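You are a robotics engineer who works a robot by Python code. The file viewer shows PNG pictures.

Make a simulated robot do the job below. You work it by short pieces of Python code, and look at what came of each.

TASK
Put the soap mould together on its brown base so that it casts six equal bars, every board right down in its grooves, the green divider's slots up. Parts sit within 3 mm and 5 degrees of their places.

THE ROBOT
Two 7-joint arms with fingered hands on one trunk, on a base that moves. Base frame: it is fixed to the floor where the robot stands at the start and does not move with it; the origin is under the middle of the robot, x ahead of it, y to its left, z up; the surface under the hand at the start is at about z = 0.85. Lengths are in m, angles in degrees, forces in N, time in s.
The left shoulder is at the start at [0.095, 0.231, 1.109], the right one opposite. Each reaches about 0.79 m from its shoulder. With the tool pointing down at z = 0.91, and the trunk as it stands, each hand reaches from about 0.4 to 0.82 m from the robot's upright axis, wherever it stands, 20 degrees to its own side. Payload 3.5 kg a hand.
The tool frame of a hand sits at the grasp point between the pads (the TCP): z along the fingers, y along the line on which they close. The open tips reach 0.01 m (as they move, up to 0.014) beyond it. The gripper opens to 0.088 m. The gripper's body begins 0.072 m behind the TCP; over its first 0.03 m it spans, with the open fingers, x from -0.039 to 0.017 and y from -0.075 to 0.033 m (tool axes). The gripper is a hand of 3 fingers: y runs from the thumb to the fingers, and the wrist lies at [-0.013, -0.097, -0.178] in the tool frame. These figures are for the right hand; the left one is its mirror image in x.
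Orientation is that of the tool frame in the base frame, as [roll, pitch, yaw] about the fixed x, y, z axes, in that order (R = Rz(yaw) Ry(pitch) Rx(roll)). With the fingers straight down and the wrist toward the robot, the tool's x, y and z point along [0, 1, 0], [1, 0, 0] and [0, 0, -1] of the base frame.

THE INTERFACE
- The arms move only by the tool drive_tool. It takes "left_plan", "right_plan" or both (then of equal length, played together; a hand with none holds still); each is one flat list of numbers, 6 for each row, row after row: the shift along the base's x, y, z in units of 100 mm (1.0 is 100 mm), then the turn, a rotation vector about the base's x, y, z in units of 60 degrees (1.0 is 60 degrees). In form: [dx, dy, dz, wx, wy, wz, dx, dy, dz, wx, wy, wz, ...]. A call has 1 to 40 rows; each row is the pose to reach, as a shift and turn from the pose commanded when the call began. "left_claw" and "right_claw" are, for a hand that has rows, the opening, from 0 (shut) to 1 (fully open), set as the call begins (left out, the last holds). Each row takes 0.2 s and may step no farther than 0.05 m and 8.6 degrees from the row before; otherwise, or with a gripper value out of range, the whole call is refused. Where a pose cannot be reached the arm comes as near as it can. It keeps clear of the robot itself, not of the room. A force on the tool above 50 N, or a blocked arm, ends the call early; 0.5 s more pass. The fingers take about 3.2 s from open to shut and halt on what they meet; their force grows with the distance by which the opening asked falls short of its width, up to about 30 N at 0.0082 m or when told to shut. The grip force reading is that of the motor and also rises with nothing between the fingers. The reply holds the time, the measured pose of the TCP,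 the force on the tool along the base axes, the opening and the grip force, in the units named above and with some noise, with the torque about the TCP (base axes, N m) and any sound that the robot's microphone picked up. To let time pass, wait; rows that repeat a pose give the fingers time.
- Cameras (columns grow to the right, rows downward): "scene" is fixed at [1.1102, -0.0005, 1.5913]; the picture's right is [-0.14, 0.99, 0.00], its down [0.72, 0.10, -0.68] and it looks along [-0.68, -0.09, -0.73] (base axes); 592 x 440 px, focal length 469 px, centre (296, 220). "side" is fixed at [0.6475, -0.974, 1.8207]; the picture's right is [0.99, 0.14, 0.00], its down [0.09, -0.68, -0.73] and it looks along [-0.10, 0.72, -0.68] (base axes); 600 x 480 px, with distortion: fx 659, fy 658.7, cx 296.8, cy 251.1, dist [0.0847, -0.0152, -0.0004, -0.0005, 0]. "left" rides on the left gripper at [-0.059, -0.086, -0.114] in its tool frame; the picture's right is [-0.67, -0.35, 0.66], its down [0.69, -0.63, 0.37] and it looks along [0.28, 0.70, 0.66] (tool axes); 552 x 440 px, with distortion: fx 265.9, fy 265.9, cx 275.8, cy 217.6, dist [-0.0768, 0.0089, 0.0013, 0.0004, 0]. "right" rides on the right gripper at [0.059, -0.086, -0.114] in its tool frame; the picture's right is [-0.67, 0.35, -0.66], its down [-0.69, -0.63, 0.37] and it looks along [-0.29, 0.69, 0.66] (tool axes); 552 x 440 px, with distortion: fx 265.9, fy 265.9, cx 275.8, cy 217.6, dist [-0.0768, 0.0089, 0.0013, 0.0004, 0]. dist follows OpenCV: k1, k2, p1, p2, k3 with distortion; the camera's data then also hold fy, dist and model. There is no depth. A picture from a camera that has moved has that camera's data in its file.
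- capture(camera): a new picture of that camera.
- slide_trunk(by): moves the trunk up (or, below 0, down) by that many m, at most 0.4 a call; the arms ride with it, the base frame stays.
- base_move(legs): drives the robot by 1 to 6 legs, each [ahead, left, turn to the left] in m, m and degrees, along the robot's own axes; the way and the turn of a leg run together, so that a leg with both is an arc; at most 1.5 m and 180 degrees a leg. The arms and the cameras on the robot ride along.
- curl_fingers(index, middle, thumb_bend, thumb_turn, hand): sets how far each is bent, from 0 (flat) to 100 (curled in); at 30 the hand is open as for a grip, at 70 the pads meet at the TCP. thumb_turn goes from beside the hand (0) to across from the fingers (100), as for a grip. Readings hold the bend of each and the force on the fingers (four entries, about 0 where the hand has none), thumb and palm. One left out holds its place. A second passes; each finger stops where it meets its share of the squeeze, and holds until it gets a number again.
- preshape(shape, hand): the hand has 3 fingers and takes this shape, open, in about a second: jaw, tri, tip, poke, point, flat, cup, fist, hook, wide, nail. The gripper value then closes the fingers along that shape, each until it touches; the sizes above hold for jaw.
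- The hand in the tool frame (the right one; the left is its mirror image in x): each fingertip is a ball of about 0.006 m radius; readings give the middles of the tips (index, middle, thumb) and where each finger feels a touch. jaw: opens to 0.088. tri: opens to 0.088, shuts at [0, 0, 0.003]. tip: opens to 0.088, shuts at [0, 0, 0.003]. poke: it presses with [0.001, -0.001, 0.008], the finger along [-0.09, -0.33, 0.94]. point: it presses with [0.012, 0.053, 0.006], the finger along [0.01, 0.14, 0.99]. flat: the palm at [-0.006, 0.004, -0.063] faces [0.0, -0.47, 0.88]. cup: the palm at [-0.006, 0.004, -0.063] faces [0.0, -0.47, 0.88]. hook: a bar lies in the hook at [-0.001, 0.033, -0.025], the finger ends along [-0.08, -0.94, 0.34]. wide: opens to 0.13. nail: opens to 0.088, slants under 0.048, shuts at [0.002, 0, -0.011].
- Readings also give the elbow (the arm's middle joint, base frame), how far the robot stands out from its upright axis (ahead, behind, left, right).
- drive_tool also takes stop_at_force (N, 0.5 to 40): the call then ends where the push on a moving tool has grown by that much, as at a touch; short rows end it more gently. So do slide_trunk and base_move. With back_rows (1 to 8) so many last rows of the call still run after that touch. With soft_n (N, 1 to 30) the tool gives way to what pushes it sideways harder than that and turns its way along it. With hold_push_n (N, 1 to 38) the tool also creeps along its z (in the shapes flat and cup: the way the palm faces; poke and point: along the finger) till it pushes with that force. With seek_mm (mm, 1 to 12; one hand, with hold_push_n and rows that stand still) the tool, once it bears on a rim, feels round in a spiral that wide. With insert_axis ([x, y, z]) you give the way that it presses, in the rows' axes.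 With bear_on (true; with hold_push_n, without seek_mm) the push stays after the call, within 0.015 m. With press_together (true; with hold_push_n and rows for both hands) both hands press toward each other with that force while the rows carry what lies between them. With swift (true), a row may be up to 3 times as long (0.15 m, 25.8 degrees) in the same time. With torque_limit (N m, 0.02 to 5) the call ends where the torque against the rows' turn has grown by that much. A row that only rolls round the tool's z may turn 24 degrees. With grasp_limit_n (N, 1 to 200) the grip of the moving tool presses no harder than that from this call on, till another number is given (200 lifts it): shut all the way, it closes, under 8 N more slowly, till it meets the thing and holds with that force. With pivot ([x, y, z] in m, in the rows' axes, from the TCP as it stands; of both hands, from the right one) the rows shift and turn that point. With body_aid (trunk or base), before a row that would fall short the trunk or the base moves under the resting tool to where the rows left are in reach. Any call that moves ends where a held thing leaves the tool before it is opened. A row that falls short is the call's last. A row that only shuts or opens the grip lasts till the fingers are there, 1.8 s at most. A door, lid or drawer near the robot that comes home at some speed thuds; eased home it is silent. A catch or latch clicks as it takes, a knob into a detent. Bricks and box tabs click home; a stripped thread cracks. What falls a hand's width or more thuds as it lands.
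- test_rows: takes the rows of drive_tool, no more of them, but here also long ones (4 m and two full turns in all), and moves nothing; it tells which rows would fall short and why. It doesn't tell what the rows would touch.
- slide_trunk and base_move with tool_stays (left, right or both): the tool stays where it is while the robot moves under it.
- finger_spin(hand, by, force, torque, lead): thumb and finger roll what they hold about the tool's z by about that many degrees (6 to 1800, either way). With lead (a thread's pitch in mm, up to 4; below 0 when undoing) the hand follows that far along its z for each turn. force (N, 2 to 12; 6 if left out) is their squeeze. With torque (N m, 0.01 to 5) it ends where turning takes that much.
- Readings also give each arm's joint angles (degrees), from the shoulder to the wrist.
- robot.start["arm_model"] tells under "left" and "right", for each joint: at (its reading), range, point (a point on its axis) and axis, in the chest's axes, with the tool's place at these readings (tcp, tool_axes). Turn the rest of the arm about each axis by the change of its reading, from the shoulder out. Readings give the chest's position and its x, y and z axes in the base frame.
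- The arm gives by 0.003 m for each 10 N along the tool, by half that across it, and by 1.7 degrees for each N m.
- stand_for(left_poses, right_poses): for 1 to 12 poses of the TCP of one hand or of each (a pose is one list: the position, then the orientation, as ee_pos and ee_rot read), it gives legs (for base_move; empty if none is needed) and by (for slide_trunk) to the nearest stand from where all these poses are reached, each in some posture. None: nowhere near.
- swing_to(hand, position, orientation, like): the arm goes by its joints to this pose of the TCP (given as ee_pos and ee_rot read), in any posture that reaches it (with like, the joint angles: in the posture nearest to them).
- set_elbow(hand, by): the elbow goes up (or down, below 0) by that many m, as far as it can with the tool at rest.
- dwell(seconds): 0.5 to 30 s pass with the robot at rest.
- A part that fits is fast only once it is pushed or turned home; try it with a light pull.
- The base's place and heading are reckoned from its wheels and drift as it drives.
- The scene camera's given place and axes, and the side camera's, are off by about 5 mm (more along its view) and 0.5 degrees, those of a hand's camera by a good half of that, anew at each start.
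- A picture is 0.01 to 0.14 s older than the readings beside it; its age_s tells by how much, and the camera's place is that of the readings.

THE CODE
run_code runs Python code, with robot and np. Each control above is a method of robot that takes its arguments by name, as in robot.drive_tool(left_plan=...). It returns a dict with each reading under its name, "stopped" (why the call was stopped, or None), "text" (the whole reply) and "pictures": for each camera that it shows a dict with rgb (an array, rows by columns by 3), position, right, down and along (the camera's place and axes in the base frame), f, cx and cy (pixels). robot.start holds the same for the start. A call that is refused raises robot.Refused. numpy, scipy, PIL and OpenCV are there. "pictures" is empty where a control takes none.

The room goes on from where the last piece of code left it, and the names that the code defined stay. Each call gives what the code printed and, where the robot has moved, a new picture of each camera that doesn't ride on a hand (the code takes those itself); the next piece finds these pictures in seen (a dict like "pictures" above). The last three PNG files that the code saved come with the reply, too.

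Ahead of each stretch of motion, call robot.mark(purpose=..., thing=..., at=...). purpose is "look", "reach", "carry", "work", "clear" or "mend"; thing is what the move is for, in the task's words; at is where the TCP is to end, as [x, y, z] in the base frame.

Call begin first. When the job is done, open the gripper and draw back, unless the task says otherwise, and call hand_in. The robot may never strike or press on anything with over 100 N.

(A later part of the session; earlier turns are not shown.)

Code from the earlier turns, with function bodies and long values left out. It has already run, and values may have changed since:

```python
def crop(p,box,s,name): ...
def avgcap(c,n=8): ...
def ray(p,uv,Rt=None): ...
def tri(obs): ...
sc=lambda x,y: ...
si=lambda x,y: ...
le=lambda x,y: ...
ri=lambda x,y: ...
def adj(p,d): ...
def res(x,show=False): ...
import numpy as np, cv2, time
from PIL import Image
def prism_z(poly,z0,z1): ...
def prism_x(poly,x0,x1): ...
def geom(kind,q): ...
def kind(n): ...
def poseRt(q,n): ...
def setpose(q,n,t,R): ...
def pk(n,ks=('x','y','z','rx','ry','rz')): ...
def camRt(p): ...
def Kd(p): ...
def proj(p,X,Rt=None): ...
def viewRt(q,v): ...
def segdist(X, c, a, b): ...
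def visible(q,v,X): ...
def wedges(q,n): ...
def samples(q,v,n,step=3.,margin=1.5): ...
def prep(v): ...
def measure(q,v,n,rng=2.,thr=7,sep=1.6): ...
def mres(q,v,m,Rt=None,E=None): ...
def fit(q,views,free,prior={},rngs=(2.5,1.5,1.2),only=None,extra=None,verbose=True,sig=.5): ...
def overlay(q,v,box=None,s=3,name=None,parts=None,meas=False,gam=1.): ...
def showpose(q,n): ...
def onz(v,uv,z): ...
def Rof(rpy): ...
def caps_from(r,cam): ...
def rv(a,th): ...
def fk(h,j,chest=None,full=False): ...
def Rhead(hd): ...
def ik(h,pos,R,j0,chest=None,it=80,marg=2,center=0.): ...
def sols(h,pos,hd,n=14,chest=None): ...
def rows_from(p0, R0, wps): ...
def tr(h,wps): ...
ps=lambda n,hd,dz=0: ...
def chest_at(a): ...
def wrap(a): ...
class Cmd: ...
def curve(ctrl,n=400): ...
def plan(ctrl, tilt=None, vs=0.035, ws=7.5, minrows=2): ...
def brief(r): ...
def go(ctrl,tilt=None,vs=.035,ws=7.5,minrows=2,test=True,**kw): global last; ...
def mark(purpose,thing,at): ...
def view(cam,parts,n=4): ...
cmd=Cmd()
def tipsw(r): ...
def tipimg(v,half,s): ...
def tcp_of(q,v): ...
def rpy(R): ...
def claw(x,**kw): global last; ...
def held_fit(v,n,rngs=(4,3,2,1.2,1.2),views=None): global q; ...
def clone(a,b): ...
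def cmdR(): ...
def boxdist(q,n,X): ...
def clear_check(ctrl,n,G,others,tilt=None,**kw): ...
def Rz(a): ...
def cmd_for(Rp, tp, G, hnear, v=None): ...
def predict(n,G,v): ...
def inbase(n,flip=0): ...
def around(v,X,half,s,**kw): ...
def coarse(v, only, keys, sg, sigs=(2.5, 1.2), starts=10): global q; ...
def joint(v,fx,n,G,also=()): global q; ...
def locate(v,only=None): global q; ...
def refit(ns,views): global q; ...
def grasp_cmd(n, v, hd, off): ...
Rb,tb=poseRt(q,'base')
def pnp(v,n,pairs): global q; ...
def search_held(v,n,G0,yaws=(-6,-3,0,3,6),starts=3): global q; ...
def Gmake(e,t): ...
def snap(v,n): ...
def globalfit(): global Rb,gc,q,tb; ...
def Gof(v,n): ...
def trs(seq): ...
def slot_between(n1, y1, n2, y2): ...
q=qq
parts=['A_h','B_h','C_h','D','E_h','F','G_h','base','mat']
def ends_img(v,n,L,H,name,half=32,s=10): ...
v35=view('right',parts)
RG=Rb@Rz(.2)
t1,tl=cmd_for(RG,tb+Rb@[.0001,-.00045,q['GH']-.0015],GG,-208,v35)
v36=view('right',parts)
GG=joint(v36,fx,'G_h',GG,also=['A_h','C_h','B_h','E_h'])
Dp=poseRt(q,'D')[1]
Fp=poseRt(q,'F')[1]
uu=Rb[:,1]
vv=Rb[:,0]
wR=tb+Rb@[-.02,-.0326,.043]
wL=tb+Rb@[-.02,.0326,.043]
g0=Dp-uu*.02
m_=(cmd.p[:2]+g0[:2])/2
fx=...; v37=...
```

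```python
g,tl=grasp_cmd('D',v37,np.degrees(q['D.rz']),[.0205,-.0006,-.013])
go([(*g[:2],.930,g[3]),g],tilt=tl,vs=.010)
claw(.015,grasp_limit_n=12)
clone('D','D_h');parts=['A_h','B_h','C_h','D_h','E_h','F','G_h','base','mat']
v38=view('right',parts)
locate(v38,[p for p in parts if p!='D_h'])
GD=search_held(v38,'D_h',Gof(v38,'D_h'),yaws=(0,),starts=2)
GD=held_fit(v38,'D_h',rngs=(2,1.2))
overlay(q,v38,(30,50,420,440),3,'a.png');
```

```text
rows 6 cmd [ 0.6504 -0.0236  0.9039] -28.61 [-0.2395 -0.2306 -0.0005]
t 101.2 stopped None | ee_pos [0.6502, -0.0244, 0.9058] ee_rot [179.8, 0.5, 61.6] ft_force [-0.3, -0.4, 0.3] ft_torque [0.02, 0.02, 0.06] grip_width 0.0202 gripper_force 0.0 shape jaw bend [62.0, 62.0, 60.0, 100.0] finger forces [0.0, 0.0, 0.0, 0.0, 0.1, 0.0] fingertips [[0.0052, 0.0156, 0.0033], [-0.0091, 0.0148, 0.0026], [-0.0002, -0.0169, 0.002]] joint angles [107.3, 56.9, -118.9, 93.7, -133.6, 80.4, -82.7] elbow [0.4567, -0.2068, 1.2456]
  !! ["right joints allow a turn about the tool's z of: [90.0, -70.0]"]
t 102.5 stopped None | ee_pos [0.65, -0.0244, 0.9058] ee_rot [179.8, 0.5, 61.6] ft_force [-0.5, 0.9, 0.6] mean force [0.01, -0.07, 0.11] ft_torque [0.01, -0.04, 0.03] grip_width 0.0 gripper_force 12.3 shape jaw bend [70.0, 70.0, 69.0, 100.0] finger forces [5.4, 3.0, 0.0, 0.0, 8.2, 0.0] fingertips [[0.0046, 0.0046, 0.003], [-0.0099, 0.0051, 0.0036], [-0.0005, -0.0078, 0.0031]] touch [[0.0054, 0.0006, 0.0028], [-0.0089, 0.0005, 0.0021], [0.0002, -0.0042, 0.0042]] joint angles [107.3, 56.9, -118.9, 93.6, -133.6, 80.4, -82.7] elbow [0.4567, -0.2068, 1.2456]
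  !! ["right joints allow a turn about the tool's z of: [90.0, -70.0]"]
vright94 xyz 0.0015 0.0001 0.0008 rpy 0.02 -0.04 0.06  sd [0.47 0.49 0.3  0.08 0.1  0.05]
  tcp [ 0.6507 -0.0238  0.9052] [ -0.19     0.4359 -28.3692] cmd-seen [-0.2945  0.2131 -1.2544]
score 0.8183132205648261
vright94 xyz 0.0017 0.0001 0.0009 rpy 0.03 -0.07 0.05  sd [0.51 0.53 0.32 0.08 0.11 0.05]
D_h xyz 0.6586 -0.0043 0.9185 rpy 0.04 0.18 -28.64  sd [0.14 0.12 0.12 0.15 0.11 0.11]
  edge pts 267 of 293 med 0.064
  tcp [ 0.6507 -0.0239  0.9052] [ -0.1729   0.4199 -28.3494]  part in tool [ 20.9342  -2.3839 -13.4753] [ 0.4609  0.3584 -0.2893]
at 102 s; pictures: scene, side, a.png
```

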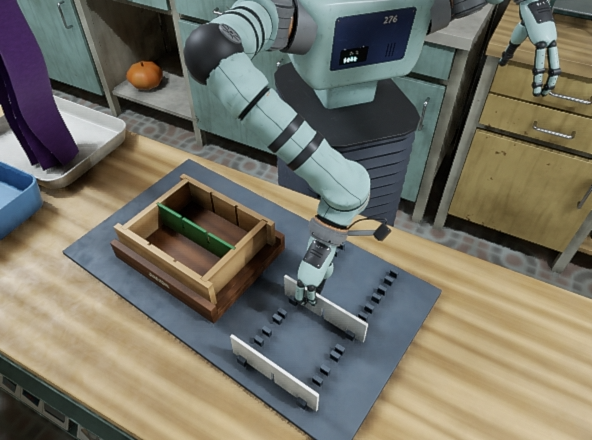

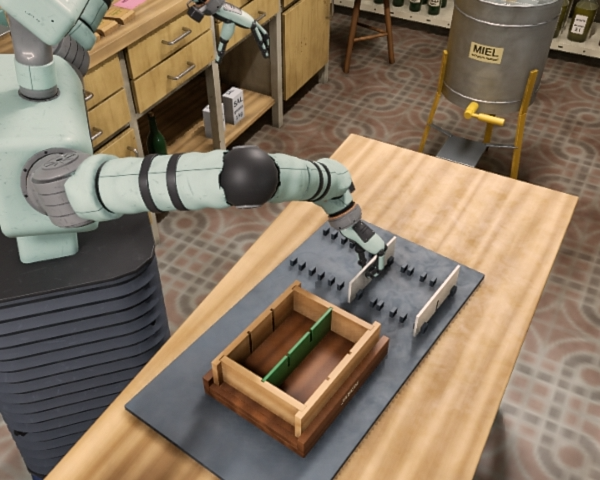

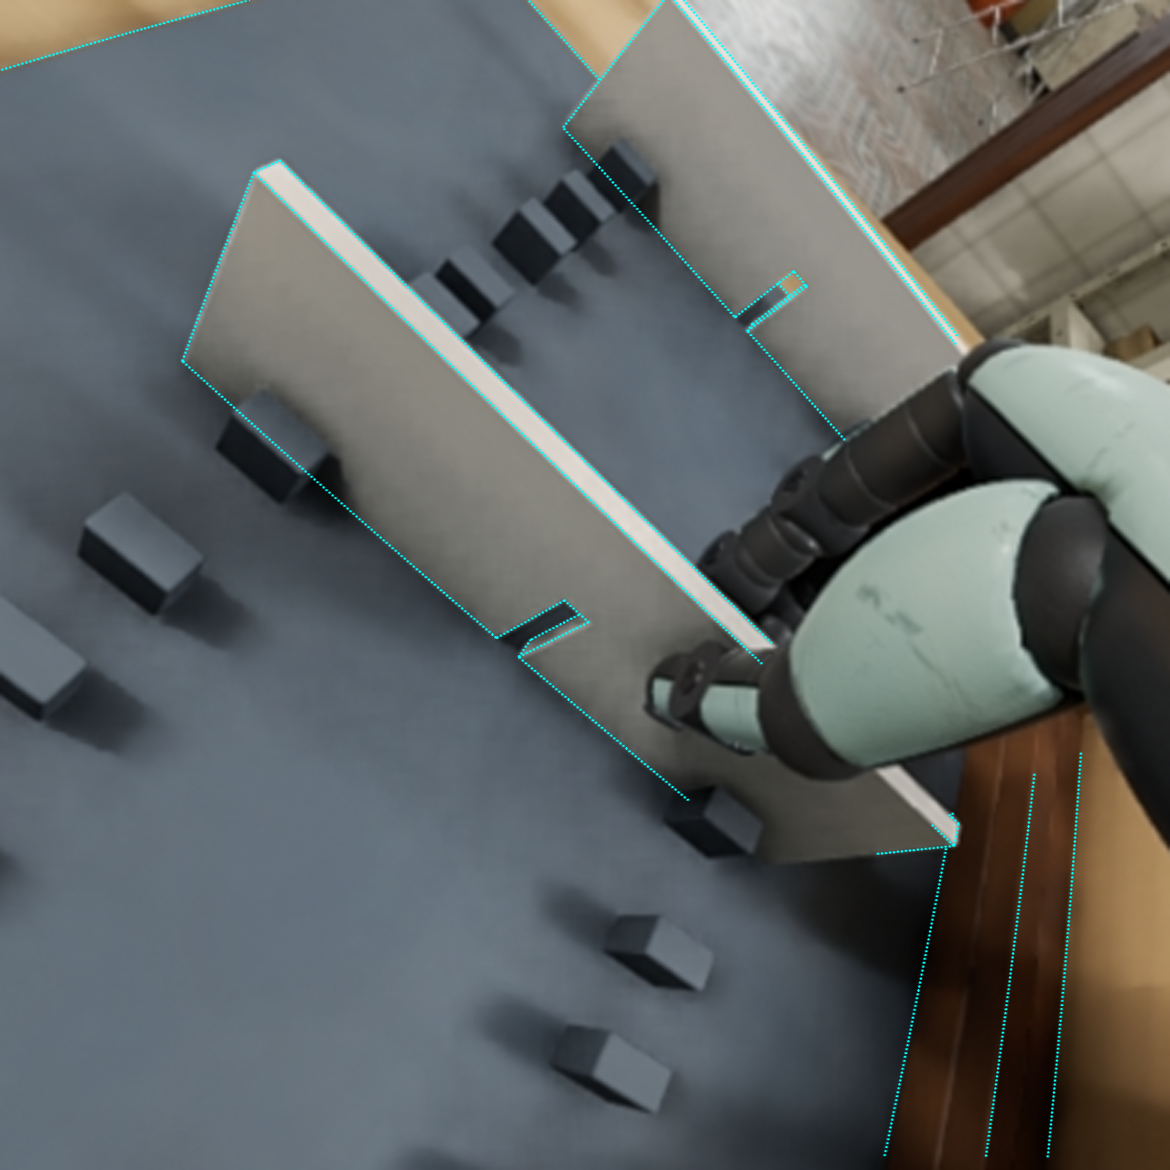

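```python
HM=np.zeros((440,552),np.uint8)
cv2.fillPoly(HM,[np.array([(552,205),(512,222),(440,182),(395,160),(350,158),(338,176),(300,196),(283,213),(258,236),(280,262),(262,262),(243,272),(243,293),(275,304),(305,314),(335,306),(388,287),(420,345),(458,390),(462,440),(552,440)])],1)
_cf=caps_from
def caps_from(r,cam): return [] if cam=='right' else _cf(r,cam)
cW,aW=slot_between('A_h',-q['gn_c'],'C_h',q['gn_c'])
RW=Rz(aW-90)
tgt,tl=cmd_for(RW,cW+[0,0,q['WH']+.012],GD,-118,v38);print(tgt,np.degrees(tl))
m_=(cmd.p[:2]+np.array(tgt[:2]))/2
ctrl=[(*cmd.p[:2],cmd.p[2]+.08,cmd.h),(*cmd.p[:2],1.022,cmd.h),(*m_,1.022,-55),(*tgt[:2],1.018,tgt[3]),tgt]
clear_check(ctrl,'D',GD,['A_h','B_h','C_h','E_h','G_h','F','base'],tilt=tl)
mark('carry','first white divider',cW-vv*.021+[0,0,-.013])
if go(ctrl,tilt=tl):
    v39=view('right',parts);fx=[view('scene',parts),view('side',parts)]
    GD=search_held(v39,'D_h',GD,yaws=(-2,0,2),starts=3)
    GD=joint(v39,fx,'D_h',GD,also=['A_h','C_h','G_h'])
    cW,aW=slot_between('A_h',-q['gn_c'],'C_h',q['gn_c'])
    overlay(q,v39,(0,0,470,440),2.6,'a.png');
```

```text
gap 169.8 ends in base [array([ 84.9, -32.8,  55.7]), array([-84.8, -33. ,  56. ])]
(np.float64(0.5083748878371035), np.float64(-0.2796998018338257), np.float64(0.9985159621738086), np.float64(-118.08130705581834)) [-0.4229 -0.2726 -0.001 ]
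clearance mm {'A_h': 11, 'B_h': 32, 'C_h': 10, 'E_h': 60, 'G_h': 11, 'F': 101, 'base': 52}
rows 17 cmd [ 0.5084 -0.2797  0.9985] -118.08 [-0.4229 -0.2726 -0.001 ]
t 106.7 stopped None | ee_pos [0.5075, -0.2799, 0.9988] ee_rot [179.6, 0.5, -28.0] ft_force [0.7, -0.3, 0.3] ft_torque [0.02, 0.03, 0.0] grip_width 0.0 gripper_force 11.7 shape jaw bend [70.0, 70.0, 70.0, 100.0] finger forces [7.1, 5.0, 0.1, 0.0, 11.9, 0.1] fingertips [[0.006, 0.0039, 0.0032], [-0.0089, 0.0037, 0.0038], [-0.0005, -0.0078, 0.0031]] touch [[0.0058, 0.001, 0.0029], [-0.0092, 0.0013, 0.0037], [-0.0002, -0.0036, 0.0037]] joint angles [122.6, 97.0, -126.5, 111.5, -129.8, 134.2, -58.3] elbow [0.3569, -0.3859, 1.2761]
  !! ["right joints allow a turn about the tool's z of: [210.0, -130.0]"]
score 0.8732514996719241
hand cam only:
  D_h in base: top [ -0.2 -34.1 121.9] bottom [ -1.2 -32.5  67.2] ends [ 82.2 -33.   65.6] [-84.7 -32.1  68.7] rpy [ -1.05   1.64 -90.32]
vright95 xyz -0.0003 -0.0002 0.0010 rpy 0.17 -0.13 -0.06  sd [0.13 0.14 0.1  0.03 0.03 0.03]
fixed cams only: [0.31, 0.25, 0.19]
  D_h in base: top [ -0.7 -33.8 121.7] bottom [ -1.6 -32.3  66.9] ends [ 81.9 -32.7  65.6] [-85.  -31.8  68.3] rpy [ -0.94   1.65 -90.34]
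joint:
  D_h in base: top [ -0.1 -33.9 121.9] bottom [ -1.1 -32.4  67.2] ends [ 82.4 -33.   65.6] [-84.5 -31.8  68.7] rpy [ -1.05   1.58 -90.42]
vright95 xyz -0.0008 -0.0005 0.0007 rpy 0.07 0.01 -0.01  sd [0.18 0.17 0.11 0.04 0.04 0.04]
D_h xyz 0.5279 -0.2884 1.0124 rpy -1.05 1.58 -118.61  sd [0.13 0.12 0.1  0.09 0.08 0.07]
  A_h in base: top [85.7 -0.2 55.7] bottom [ 85.9  -0.2 -11.6] ends [ 85.8 118.  -11.6] [  85.9 -118.5  -11.6] rpy [-0.02 -0.1   0.03]
  C_h in base: top [-86.   -0.5  55.7] bottom [-86.1  -0.3 -11.7] ends [ -85.9 -118.6  -11.9] [-86.2 117.9 -11.5] rpy [  -0.1    -0.07 -179.93]
  G_h in base: top [ 0.9 -0.2 55.5] bottom [ 1.1 -0.3 -0.1] ends [ 1.2 98.5 -0.3] [  1.  -99.2   0.2] rpy [-0.13 -0.2  -0.06]
  res [('right', 'A_h', 77, 0.11), ('right', 'C_h', 112, 0.08), ('right', 'D_h', 288, 0.08), ('right', 'G_h', 164, 0.09), ('right', 'base', 79, 0.14), ('scene', 'A_h', 85, 0.05), ('scene', 'C_h', 73, 0.08), ('scene', 'D_h', 61, 0.14), ('scene', 'G_h', 45, 0.1), ('scene', 'base', 208, 0.13), ('side', 'A_h', 93, 0.06), ('side', 'C_h', 61, 0.07), ('side', 'D_h', 87, 0.09), ('side', 'G_h', 57, 0.14), ('side', 'base', 231, 0.29)]
  tcp [ 0.508  -0.2805  0.9997] [  -0.2039    0.5398 -118.1741]  part in tool [ 21.2065  -2.3102 -12.9181] [-0.5158  1.7862 -0.4258]
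gap 170.0 ends in base [array([ 84.9, -32.8,  55.8]), array([-85.1, -33. ,  55.6])]
at 107 s; pictures: scene, side, a.png
```

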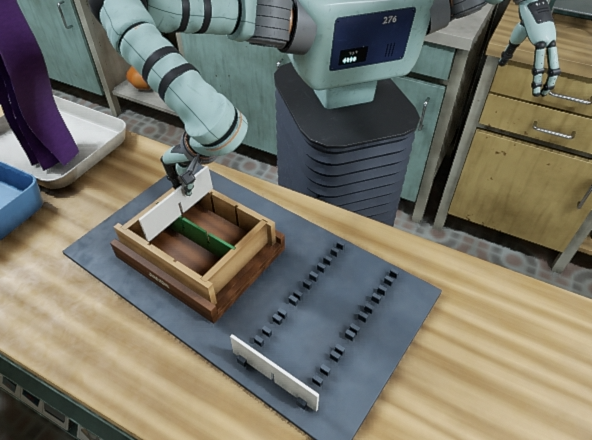

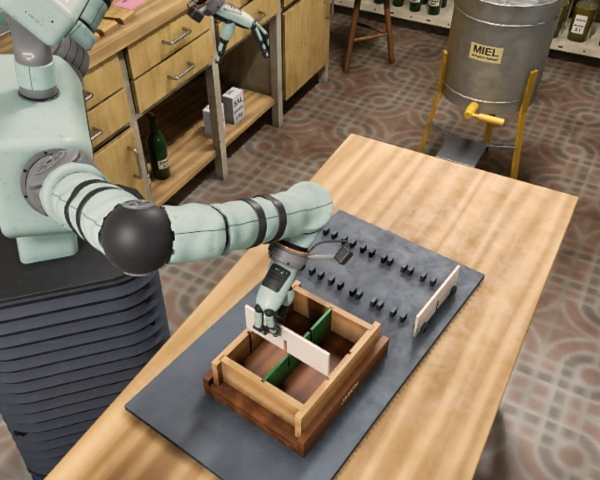

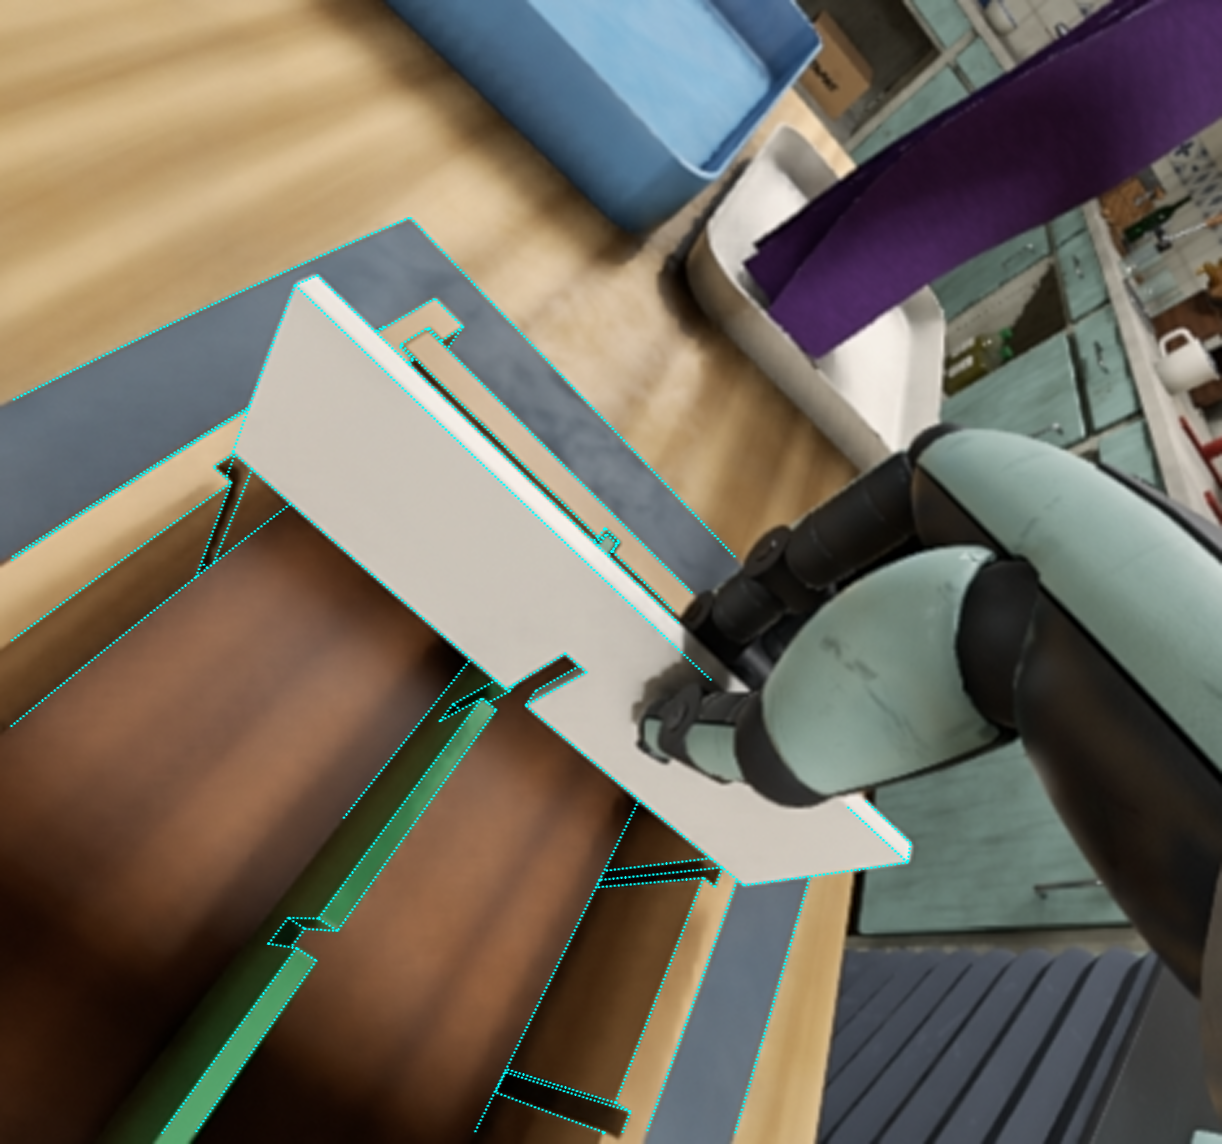

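```python
RW=Rz(aW-90)
t1,tl=cmd_for(RW,cW+vv*.0003+[0,0,q['WH']+.002],GD,-118,v39)
go([t1],tilt=tl,vs=.006)
v40=view('right',parts);fx=[view('scene',parts),view('side',parts)]
GD=joint(v40,fx,'D_h',GD,also=['A_h','C_h','G_h'])
cW,aW=slot_between('A_h',-q['gn_c'],'C_h',q['gn_c'])
ends_img(v40,'D_h',q['WL'],q['WH'],'a.png',28,9)
```

```text
rows 4 cmd [ 0.5091 -0.2795  0.9887] -117.59 [-2.0108  0.7669  0.0135]
t 107.8 stopped None | ee_pos [0.508, -0.2798, 0.9894] ee_rot [177.9, -0.6, -27.8] ft_force [-1.0, -0.1, -0.2] ft_torque [0.02, 0.03, -0.01] grip_width 0.0 gripper_force 12.1 shape jaw bend [70.0, 70.0, 70.0, 100.0] finger forces [7.0, 5.0, 0.0, 0.0, 12.0, 0.0] fingertips [[0.006, 0.0039, 0.0032], [-0.0089, 0.0037, 0.0038], [-0.0005, -0.0078, 0.0031]] touch [[0.0056, 0.0008, 0.0029], [-0.0093, 0.0011, 0.0034], [0.0001, -0.0041, 0.003]] joint angles [120.4, 95.3, -126.3, 111.8, -129.9, 132.6, -55.5] elbow [0.3618, -0.3798, 1.2755]
  !! ["right joints allow a turn about the tool's z of: [210.0, -140.0]"]
hand cam only:
  D_h in base: top [  0.3 -32.8 112.2] bottom [  0.4 -33.   57.4] ends [ 83.9 -33.   57.6] [-83.  -32.9  57.3] rpy [  0.11  -0.18 -90.02]
vright98 xyz 0.0005 0.0000 0.0002 rpy -0.11 0.02 0.02  sd [0.1  0.1  0.07 0.03 0.03 0.03]
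fixed cams only: [0.31, 0.26, 0.18]
  D_h in base: top [ -0.3 -32.8 112. ] bottom [  0.1 -32.9  57.2] ends [ 83.5 -32.8  57.8] [-83.4 -33.   56.7] rpy [  0.37  -0.06 -89.93]
joint:
  D_h in base: top [  0.2 -32.8 112.2] bottom [  0.4 -33.   57.4] ends [ 83.9 -33.   57.7] [-83.  -33.   57.1] rpy [  0.19  -0.19 -89.97]
vright98 xyz 0.0005 -0.0000 0.0003 rpy -0.13 0.02 0.02  sd [0.17 0.16 0.11 0.04 0.04 0.04]
D_h xyz 0.5287 -0.2876 1.0026 rpy 0.19 -0.19 -118.17  sd [0.12 0.12 0.09 0.09 0.08 0.07]
  A_h in base: top [85.7 -0.2 55.8] bottom [ 85.9  -0.2 -11.6] ends [ 85.9 118.1 -11.6] [  85.9 -118.5  -11.6] rpy [ 0.02 -0.13  0.02]
  C_h in base: top [-86.   -0.4  55.6] bottom [-86.   -0.3 -11.7] ends [ -85.8 -118.6  -11.8] [-86.2 117.9 -11.6] rpy [  -0.04   -0.01 -179.91]
  G_h in base: top [ 0.9 -0.2 55.7] bottom [ 1.2 -0.1  0.2] ends [ 1.4 98.8  0.5] [  0.9 -98.9  -0.1] rpy [ 0.19 -0.21 -0.13]
  res [('right', 'A_h', 117, 0.09), ('right', 'C_h', 116, 0.08), ('right', 'D_h', 282, 0.07), ('right', 'G_h', 197, 0.09), ('right', 'base', 74, 0.12), ('scene', 'A_h', 84, 0.05), ('scene', 'C_h', 70, 0.09), ('scene', 'D_h', 63, 0.19), ('scene', 'G_h', 56, 0.07), ('scene', 'base', 209, 0.12), ('side', 'A_h', 91, 0.06), ('side', 'C_h', 57, 0.07), ('side', 'D_h', 83, 0.1), ('side', 'G_h', 66, 0.18), ('side', 'base', 235, 0.29)]
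  tcp [ 0.5088 -0.2803  0.9895] [  -1.973    -0.7119 -117.7902]  part in tool [ 21.1918  -2.3405 -12.9023] [-0.5302  1.783  -0.3729]
gap 170.0 ends in base [array([ 84.9, -32.8,  55.7]), array([-85.1, -33. ,  55.6])]
at 108 s; pictures: scene, side, a.png
```

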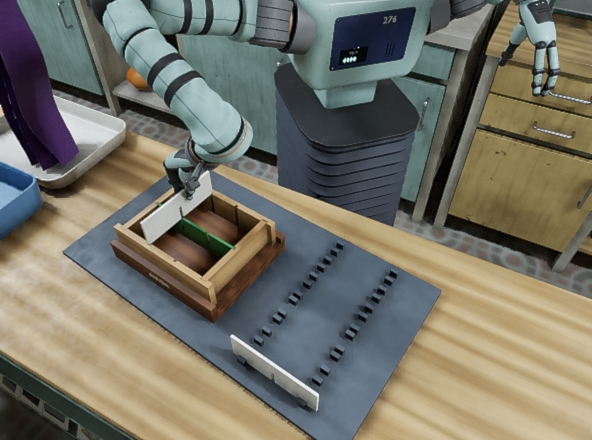

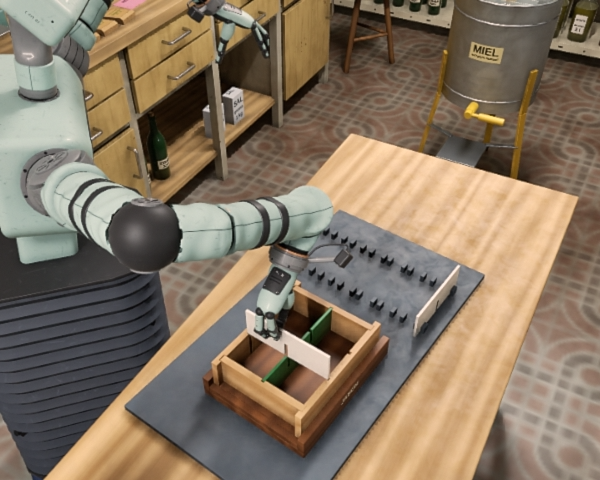

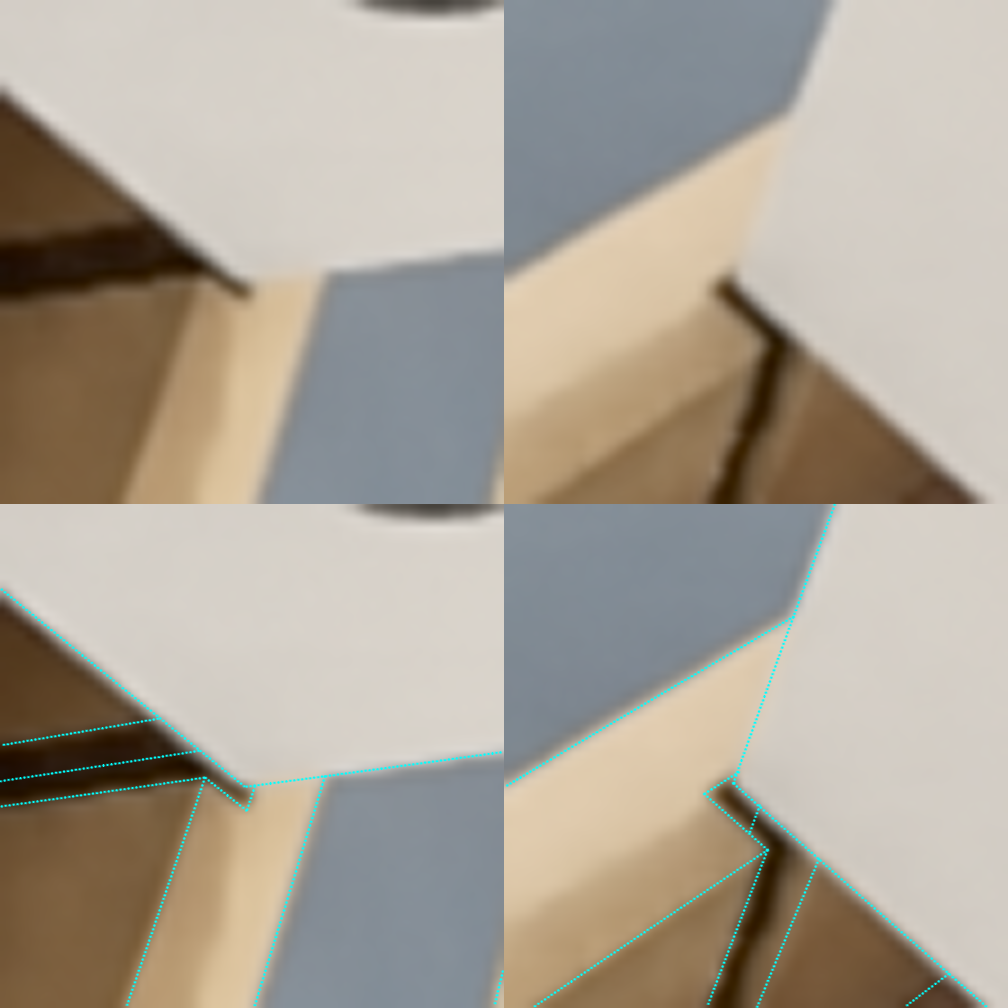

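```python
t1,tl=cmd_for(RW,cW+vv*.0004+[0,0,q['WH']-.009],GD,-118,v40)
go([t1],vs=.004,stop_at_force=4)
v41=view('right',parts);fx=[view('scene',parts),view('side',parts)]
GD=joint(v41,fx,'D_h',GD,also=['G_h'])
```

```text
rows 5 cmd [ 0.5091 -0.2796  0.9781] -117.55 [-2.0108  0.7669  0.0135]
t 109.0 stopped None | ee_pos [0.5096, -0.2808, 0.9786] ee_rot [177.9, -0.6, -27.8] ft_force [-1.1, 0.5, 0.0] ft_torque [0.01, 0.01, 0.01] grip_width 0.0 gripper_force 12.1 shape jaw bend [70.0, 70.0, 70.0, 100.0] finger forces [7.1, 4.9, 0.0, 0.0, 12.0, 0.0] fingertips [[0.006, 0.0039, 0.0032], [-0.0089, 0.0037, 0.0038], [-0.0005, -0.0078, 0.0031]] touch [[0.0059, 0.0013, 0.0021], [-0.0079, 0.0001, 0.0026], [-0.0002, -0.0031, 0.0037]] joint angles [118.0, 94.7, -125.7, 111.6, -128.7, 130.0, -53.5] elbow [0.3667, -0.3805, 1.2715]
  !! ["right joints allow a turn about the tool's z of: [200.0, -140.0]"]
hand cam only:
  D_h in base: top [  1.2 -33.2 101.3] bottom [  1.1 -33.3  46.6] ends [ 84.5 -33.4  46.3] [-82.4 -33.2  46.8] rpy [ -0.17  -0.09 -90.07]
vright101 xyz 0.0001 -0.0005 0.0007 rpy 0.09 0.13 0.15  sd [0.1  0.1  0.07 0.03 0.03 0.03]
fixed cams only: [0.33, 0.28, 0.19]
  D_h in base: top [  0.8 -33.3 101.4] bottom [  0.9 -33.2  46.7] ends [ 84.4 -33.2  46.9] [-82.5 -33.2  46.5] rpy [  0.12   0.11 -90.  ]
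joint:
  D_h in base: top [  1.  -33.2 101.4] bottom [  1.  -33.3  46.7] ends [ 84.4 -33.2  46.6] [-82.5 -33.3  46.7] rpy [ -0.02  -0.06 -89.97]
vright101 xyz 0.0005 -0.0004 0.0008 rpy 0.11 0.03 0.16  sd [0.12 0.11 0.08 0.03 0.03 0.03]
D_h xyz 0.5291 -0.2883 0.9919 rpy -0.02 -0.06 -118.16  sd [0.1  0.1  0.08 0.09 0.07 0.07]
  G_h in base: top [ 0.6 -0.4 55.3] bottom [ 0.8 -0.2 -0.3] ends [ 1.  98.6  0.1] [  0.6 -99.   -0.6] rpy [ 0.21 -0.21 -0.11]
  res [('right', 'D_h', 280, 0.08), ('right', 'G_h', 170, 0.1), ('right', 'base', 67, 0.46), ('scene', 'D_h', 60, 0.2), ('scene', 'G_h', 45, 0.07), ('scene', 'base', 207, 0.12), ('side', 'D_h', 81, 0.08), ('side', 'G_h', 58, 0.14), ('side', 'base', 232, 0.29)]
  tcp [ 0.5092 -0.281   0.9788] [  -2.0417   -0.7267 -117.7782]  part in tool [ 21.2575  -2.3133 -12.8583] [-0.756   1.9757 -0.385 ]
at 109 s; pictures: scene, side
```

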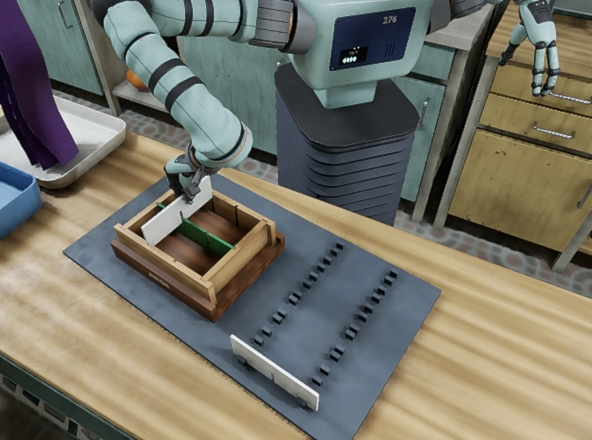

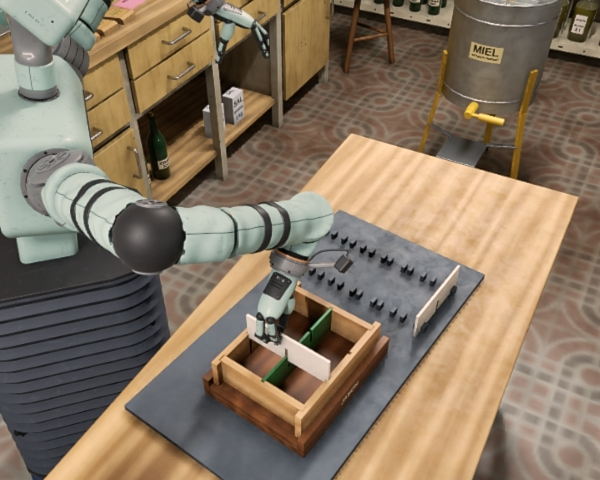

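```python
t1,tl=cmd_for(RW,tb+Rb@[.0008,-.0329,q['WH']-.0015],GD,-118,v41)
go([t1],vs=.004,stop_at_force=5)
v42=view('right',parts);fx=[view('scene',parts),view('side',parts)]
GD=joint(v42,fx,'D_h',GD,also=['G_h'])
overlay(q,v42,(0,0,470,440),2.6,'a.png');
```

```text
rows 14 cmd [ 0.5083 -0.2795  0.9325] -117.5 [-2.0108  0.7669  0.0135]
t 112.6 stopped stopped in row 14 (right hand): the force on the tool changed by as much as was asked; the commanded pose now lies on the row's line, as far along as the tool got | ee_pos [0.5083, -0.2795, 0.9325] ee_rot [178.0, -0.8, -27.8] ft_force [0.5, -0.1, 0.3] ft_torque [-0.01, 0.0, 0.03] grip_width 0.0 gripper_force 11.8 shape jaw bend [70.0, 70.0, 70.0, 100.0] finger forces [7.2, 5.1, 0.0, 0.0, 12.3, 0.0] fingertips [[0.006, 0.0039, 0.0032], [-0.0089, 0.0037, 0.0038], [-0.0005, -0.0078, 0.0031]] touch [[0.0054, 0.0008, 0.0028], [-0.0096, 0.0008, 0.0031], [-0.0004, -0.0039, 0.0033]] joint angles [108.3, 91.8, -122.9, 110.8, -124.7, 119.6, -45.0] elbow [0.3806, -0.3716, 1.2557]
  !! ["right joints allow a turn about the tool's z of: [190.0, -140.0]", "stopped in row 14 (right hand): the force on the tool changed by as much as was asked; the commanded pose now lies on the row's line, as far along as the tool got"]
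hand cam only:
  D_h in base: top [ -5.9 -37.4  50.5] bottom [ -6.2 -35.2  -4.3] ends [ 77.2 -35.7  -4.8] [-89.7 -34.7  -3.7] rpy [ -0.38   2.3  -90.34]
vright104 xyz 0.0005 0.0008 -0.0002 rpy -0.04 0.01 0.06  sd [0.06 0.06 0.04 0.02 0.03 0.02]
fixed cams only: [2.63, 1.45, 0.44]
  D_h in base: top [ -5.9 -35.3  52.8] bottom [ -6.  -33.1  -1.9] ends [ 77.4 -33.2  -2.2] [-89.5 -32.9  -1.7] rpy [ -0.16   2.29 -90.09]
joint:
  D_h in base: top [ -5.8 -35.4  52.7] bottom [ -6.3 -32.3  -2. ] ends [ 77.2 -32.9  -2.7] [-89.7 -31.6  -1.2] rpy [ -0.54   3.3  -90.49]
vright104 xyz 0.0003 0.0008 -0.0003 rpy -0.03 0.09 0.06  sd [0.13 0.11 0.1  0.02 0.05 0.03]
D_h xyz 0.5221 -0.2871 0.9432 rpy -0.54 3.30 -118.68  sd [27.7  15.26  0.6   0.8   0.81  0.73]
  G_h in base: top [ 0.5 -0.5 54.8] bottom [ 1.1 -0.1 -0.7] ends [ 1.5 98.8  0. ] [  0.7 -98.9  -1.5] rpy [ 0.43 -0.56 -0.24]
  res [('right', 'D_h', 133, 0.07), ('right', 'G_h', 231, 0.16), ('right', 'base', 25, 0.17), ('scene', 'D_h', 27, 0.11), ('scene', 'G_h', 57, 0.05), ('scene', 'base', 203, 0.12), ('side', 'D_h', 6, 0.15), ('side', 'G_h', 67, 0.1), ('side', 'base', 225, 0.29)]
  tcp [ 0.5094 -0.2802  0.9331] [  -1.8976   -0.7642 -117.7768]  part in tool [14.5387  0.4685 -9.8276] [-1.3407  5.1853 -0.9527]
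at 113 s; pictures: scene, side, a.png
```

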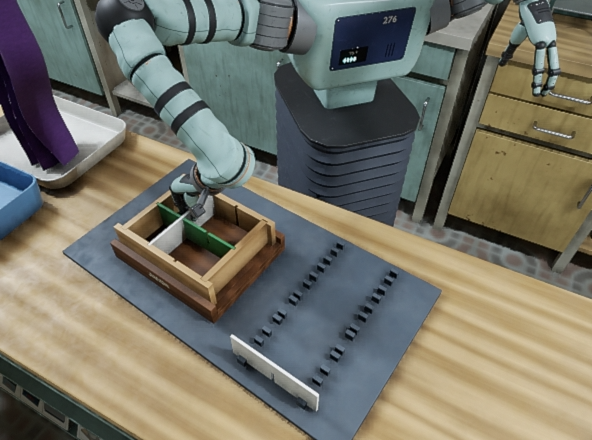

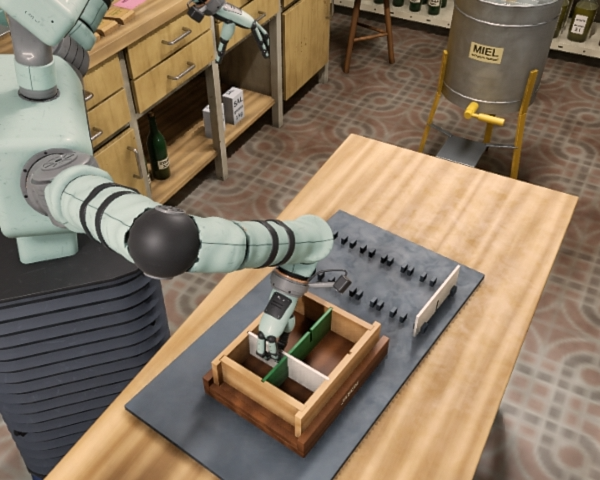

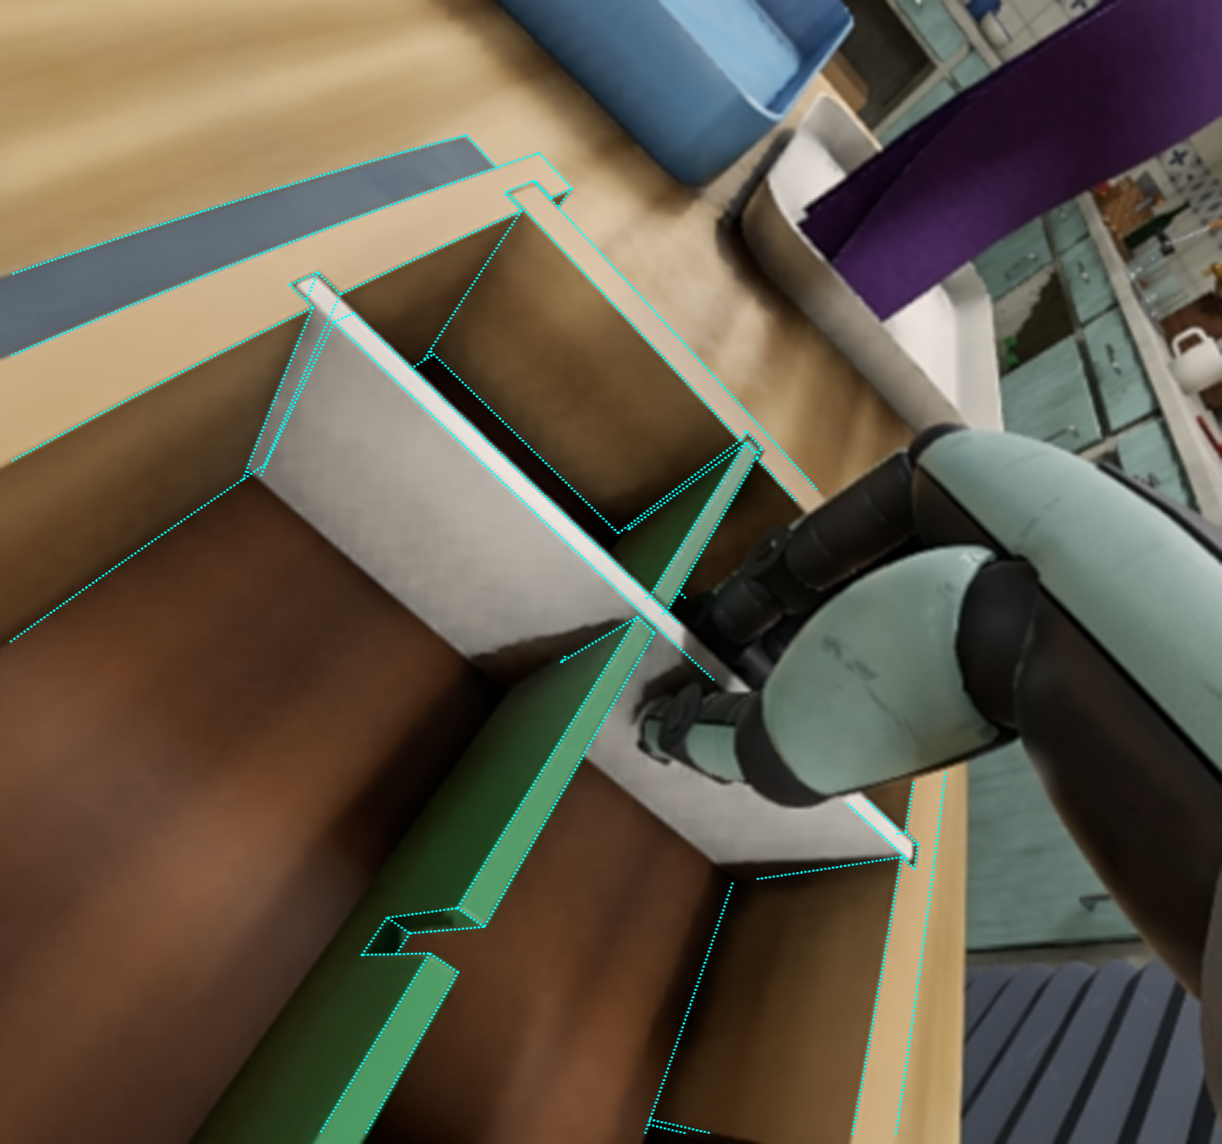

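```python
GD=Gmake([-.756,1.976,-.385],[21.26,-2.31,-12.86]);predict('D_h',GD,v42);inbase('D_h')
mark('clear','first white divider',cmd.p+[0,0,.05])
claw(.21)
g0=Fp-uu*.0205
mark('reach','second white divider',g0+[0,0,-.013])
if go([(*cmd.p[:2],.972,cmd.h),(*cmd.p[:2],.985,cmd.h),(*g0[:2],.98,-28.4),(*g0[:2],Fp[2]+.022,-28.4)],tilt=[0,0,0]):
    v43=view('right',parts);fx=[view('scene',parts),view('side',parts)]
    refit(['A_h','C_h','B_h','E_h','G_h','D_h'],fx)
    R,t=locate(v43);print('F in tool',R.T@(Fp-t)*1000)
    overlay(q,v43,None,2,'a.png');
    Image.fromarray(np.hstack([around(w,tb+[0,0,.03],100,4.5,parts=[]) for w in fx])).save('b.png')
```

```text
D_h in base: top [  0.9 -32.5  55.8] bottom [  0.9 -32.4   1. ] ends [ 84.4 -32.4   1. ] [-82.6 -32.5   0.9] rpy [  0.02   0.08 -89.97]
t 113.9 stopped None | ee_pos [0.5084, -0.2797, 0.9322] ee_rot [178.0, -0.8, -27.8] ft_force [-0.7, -1.0, 0.2] mean force [-0.09, 0.02, 0.35] ft_torque [0.01, -0.02, -0.02] grip_width 0.0155 gripper_force 0.1 shape jaw bend [61.0, 61.0, 64.0, 100.0] finger forces [0.1, 0.0, 0.0, 0.1, 0.1, 0.0] fingertips [[0.005, 0.0152, 0.0048], [-0.0082, 0.0155, 0.0044], [-0.0013, -0.0168, 0.0028]] joint angles [108.3, 91.8, -122.9, 110.8, -124.7, 119.6, -45.0] elbow [0.3806, -0.3716, 1.2557]
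  !! ["right joints allow a turn about the tool's z of: [190.0, -140.0]"]
rows 15 cmd [ 0.7758 -0.0909  0.9402] -28.4 [0. 0. 0.]
t 117.4 stopped None | ee_pos [0.7756, -0.0903, 0.9412] ee_rot [-179.9, -0.1, 61.5] ft_force [0.1, -0.8, 0.1] ft_torque [0.01, -0.03, 0.0] grip_width 0.0159 gripper_force 0.1 shape jaw bend [61.0, 61.0, 64.0, 100.0] finger forces [0.0, 0.0, 0.0, 0.1, 0.0, 0.0] fingertips [[0.005, 0.0152, 0.0048], [-0.0082, 0.0155, 0.0044], [-0.0013, -0.0168, 0.0028]] joint angles [98.6, 58.1, -108.3, 62.1, -124.2, 72.7, -112.5] elbow [0.461, -0.217, 1.2116]
  !! ["right joints allow a turn about the tool's z of: [30.0, -50.0]"]
  A_h in base: top [85.8 -0.2 55.8] bottom [ 85.5  -0.3 -11.5] ends [ 85.3 117.9 -11.8] [  85.6 -118.6  -11.3] rpy [-0.13  0.31  0.09]
  C_h in base: top [-85.7  -0.5  56.2] bottom [-85.6  -0.5 -11.2] ends [ -85.3 -118.8  -11.2] [-85.8 117.8 -11.1] rpy [  -0.01    0.08 -179.88]
  B_h in base: top [  1.  100.8  56. ] bottom [  1.1 100.8   0.4] ends [-82.6 100.7   0.4] [ 84.7 100.9   0.4] rpy [-0.01 -0.02 90.09]
  E_h in base: top [   1.3 -101.1   56. ] bottom [   1.3 -100.8    0.4] ends [  84.9 -100.7    0.4] [ -82.4 -100.9    0.5] rpy [ -0.03   0.29 -89.93]
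  G_h in base: top [ 1.   0.1 56. ] bottom [ 0.9 -0.2  0.4] ends [ 0.5 98.6 -0.2] [  1.3 -99.1   1.1] rpy [-0.39  0.09  0.22]
  D_h in base: top [  1.7 -32.4  56. ] bottom [  1.7 -32.3   1.2] ends [ 85.2 -32.2   1.2] [-81.8 -32.4   1.2] rpy [  0.01   0.12 -89.94]
vright107 xyz 0.0007 0.0015 0.0012 rpy 0.03 -0.15 0.01  sd [0.25 0.24 0.13 0.06 0.06 0.03]
  tcp [ 0.7764 -0.0901  0.9413] [  0.1937  -0.1924 -28.3995] cmd-seen [-0.6029 -0.8649 -1.0348]
F in tool [19.3749 -0.1139 23.1005]
at 117 s; pictures: scene, side, a.png, b.png
```

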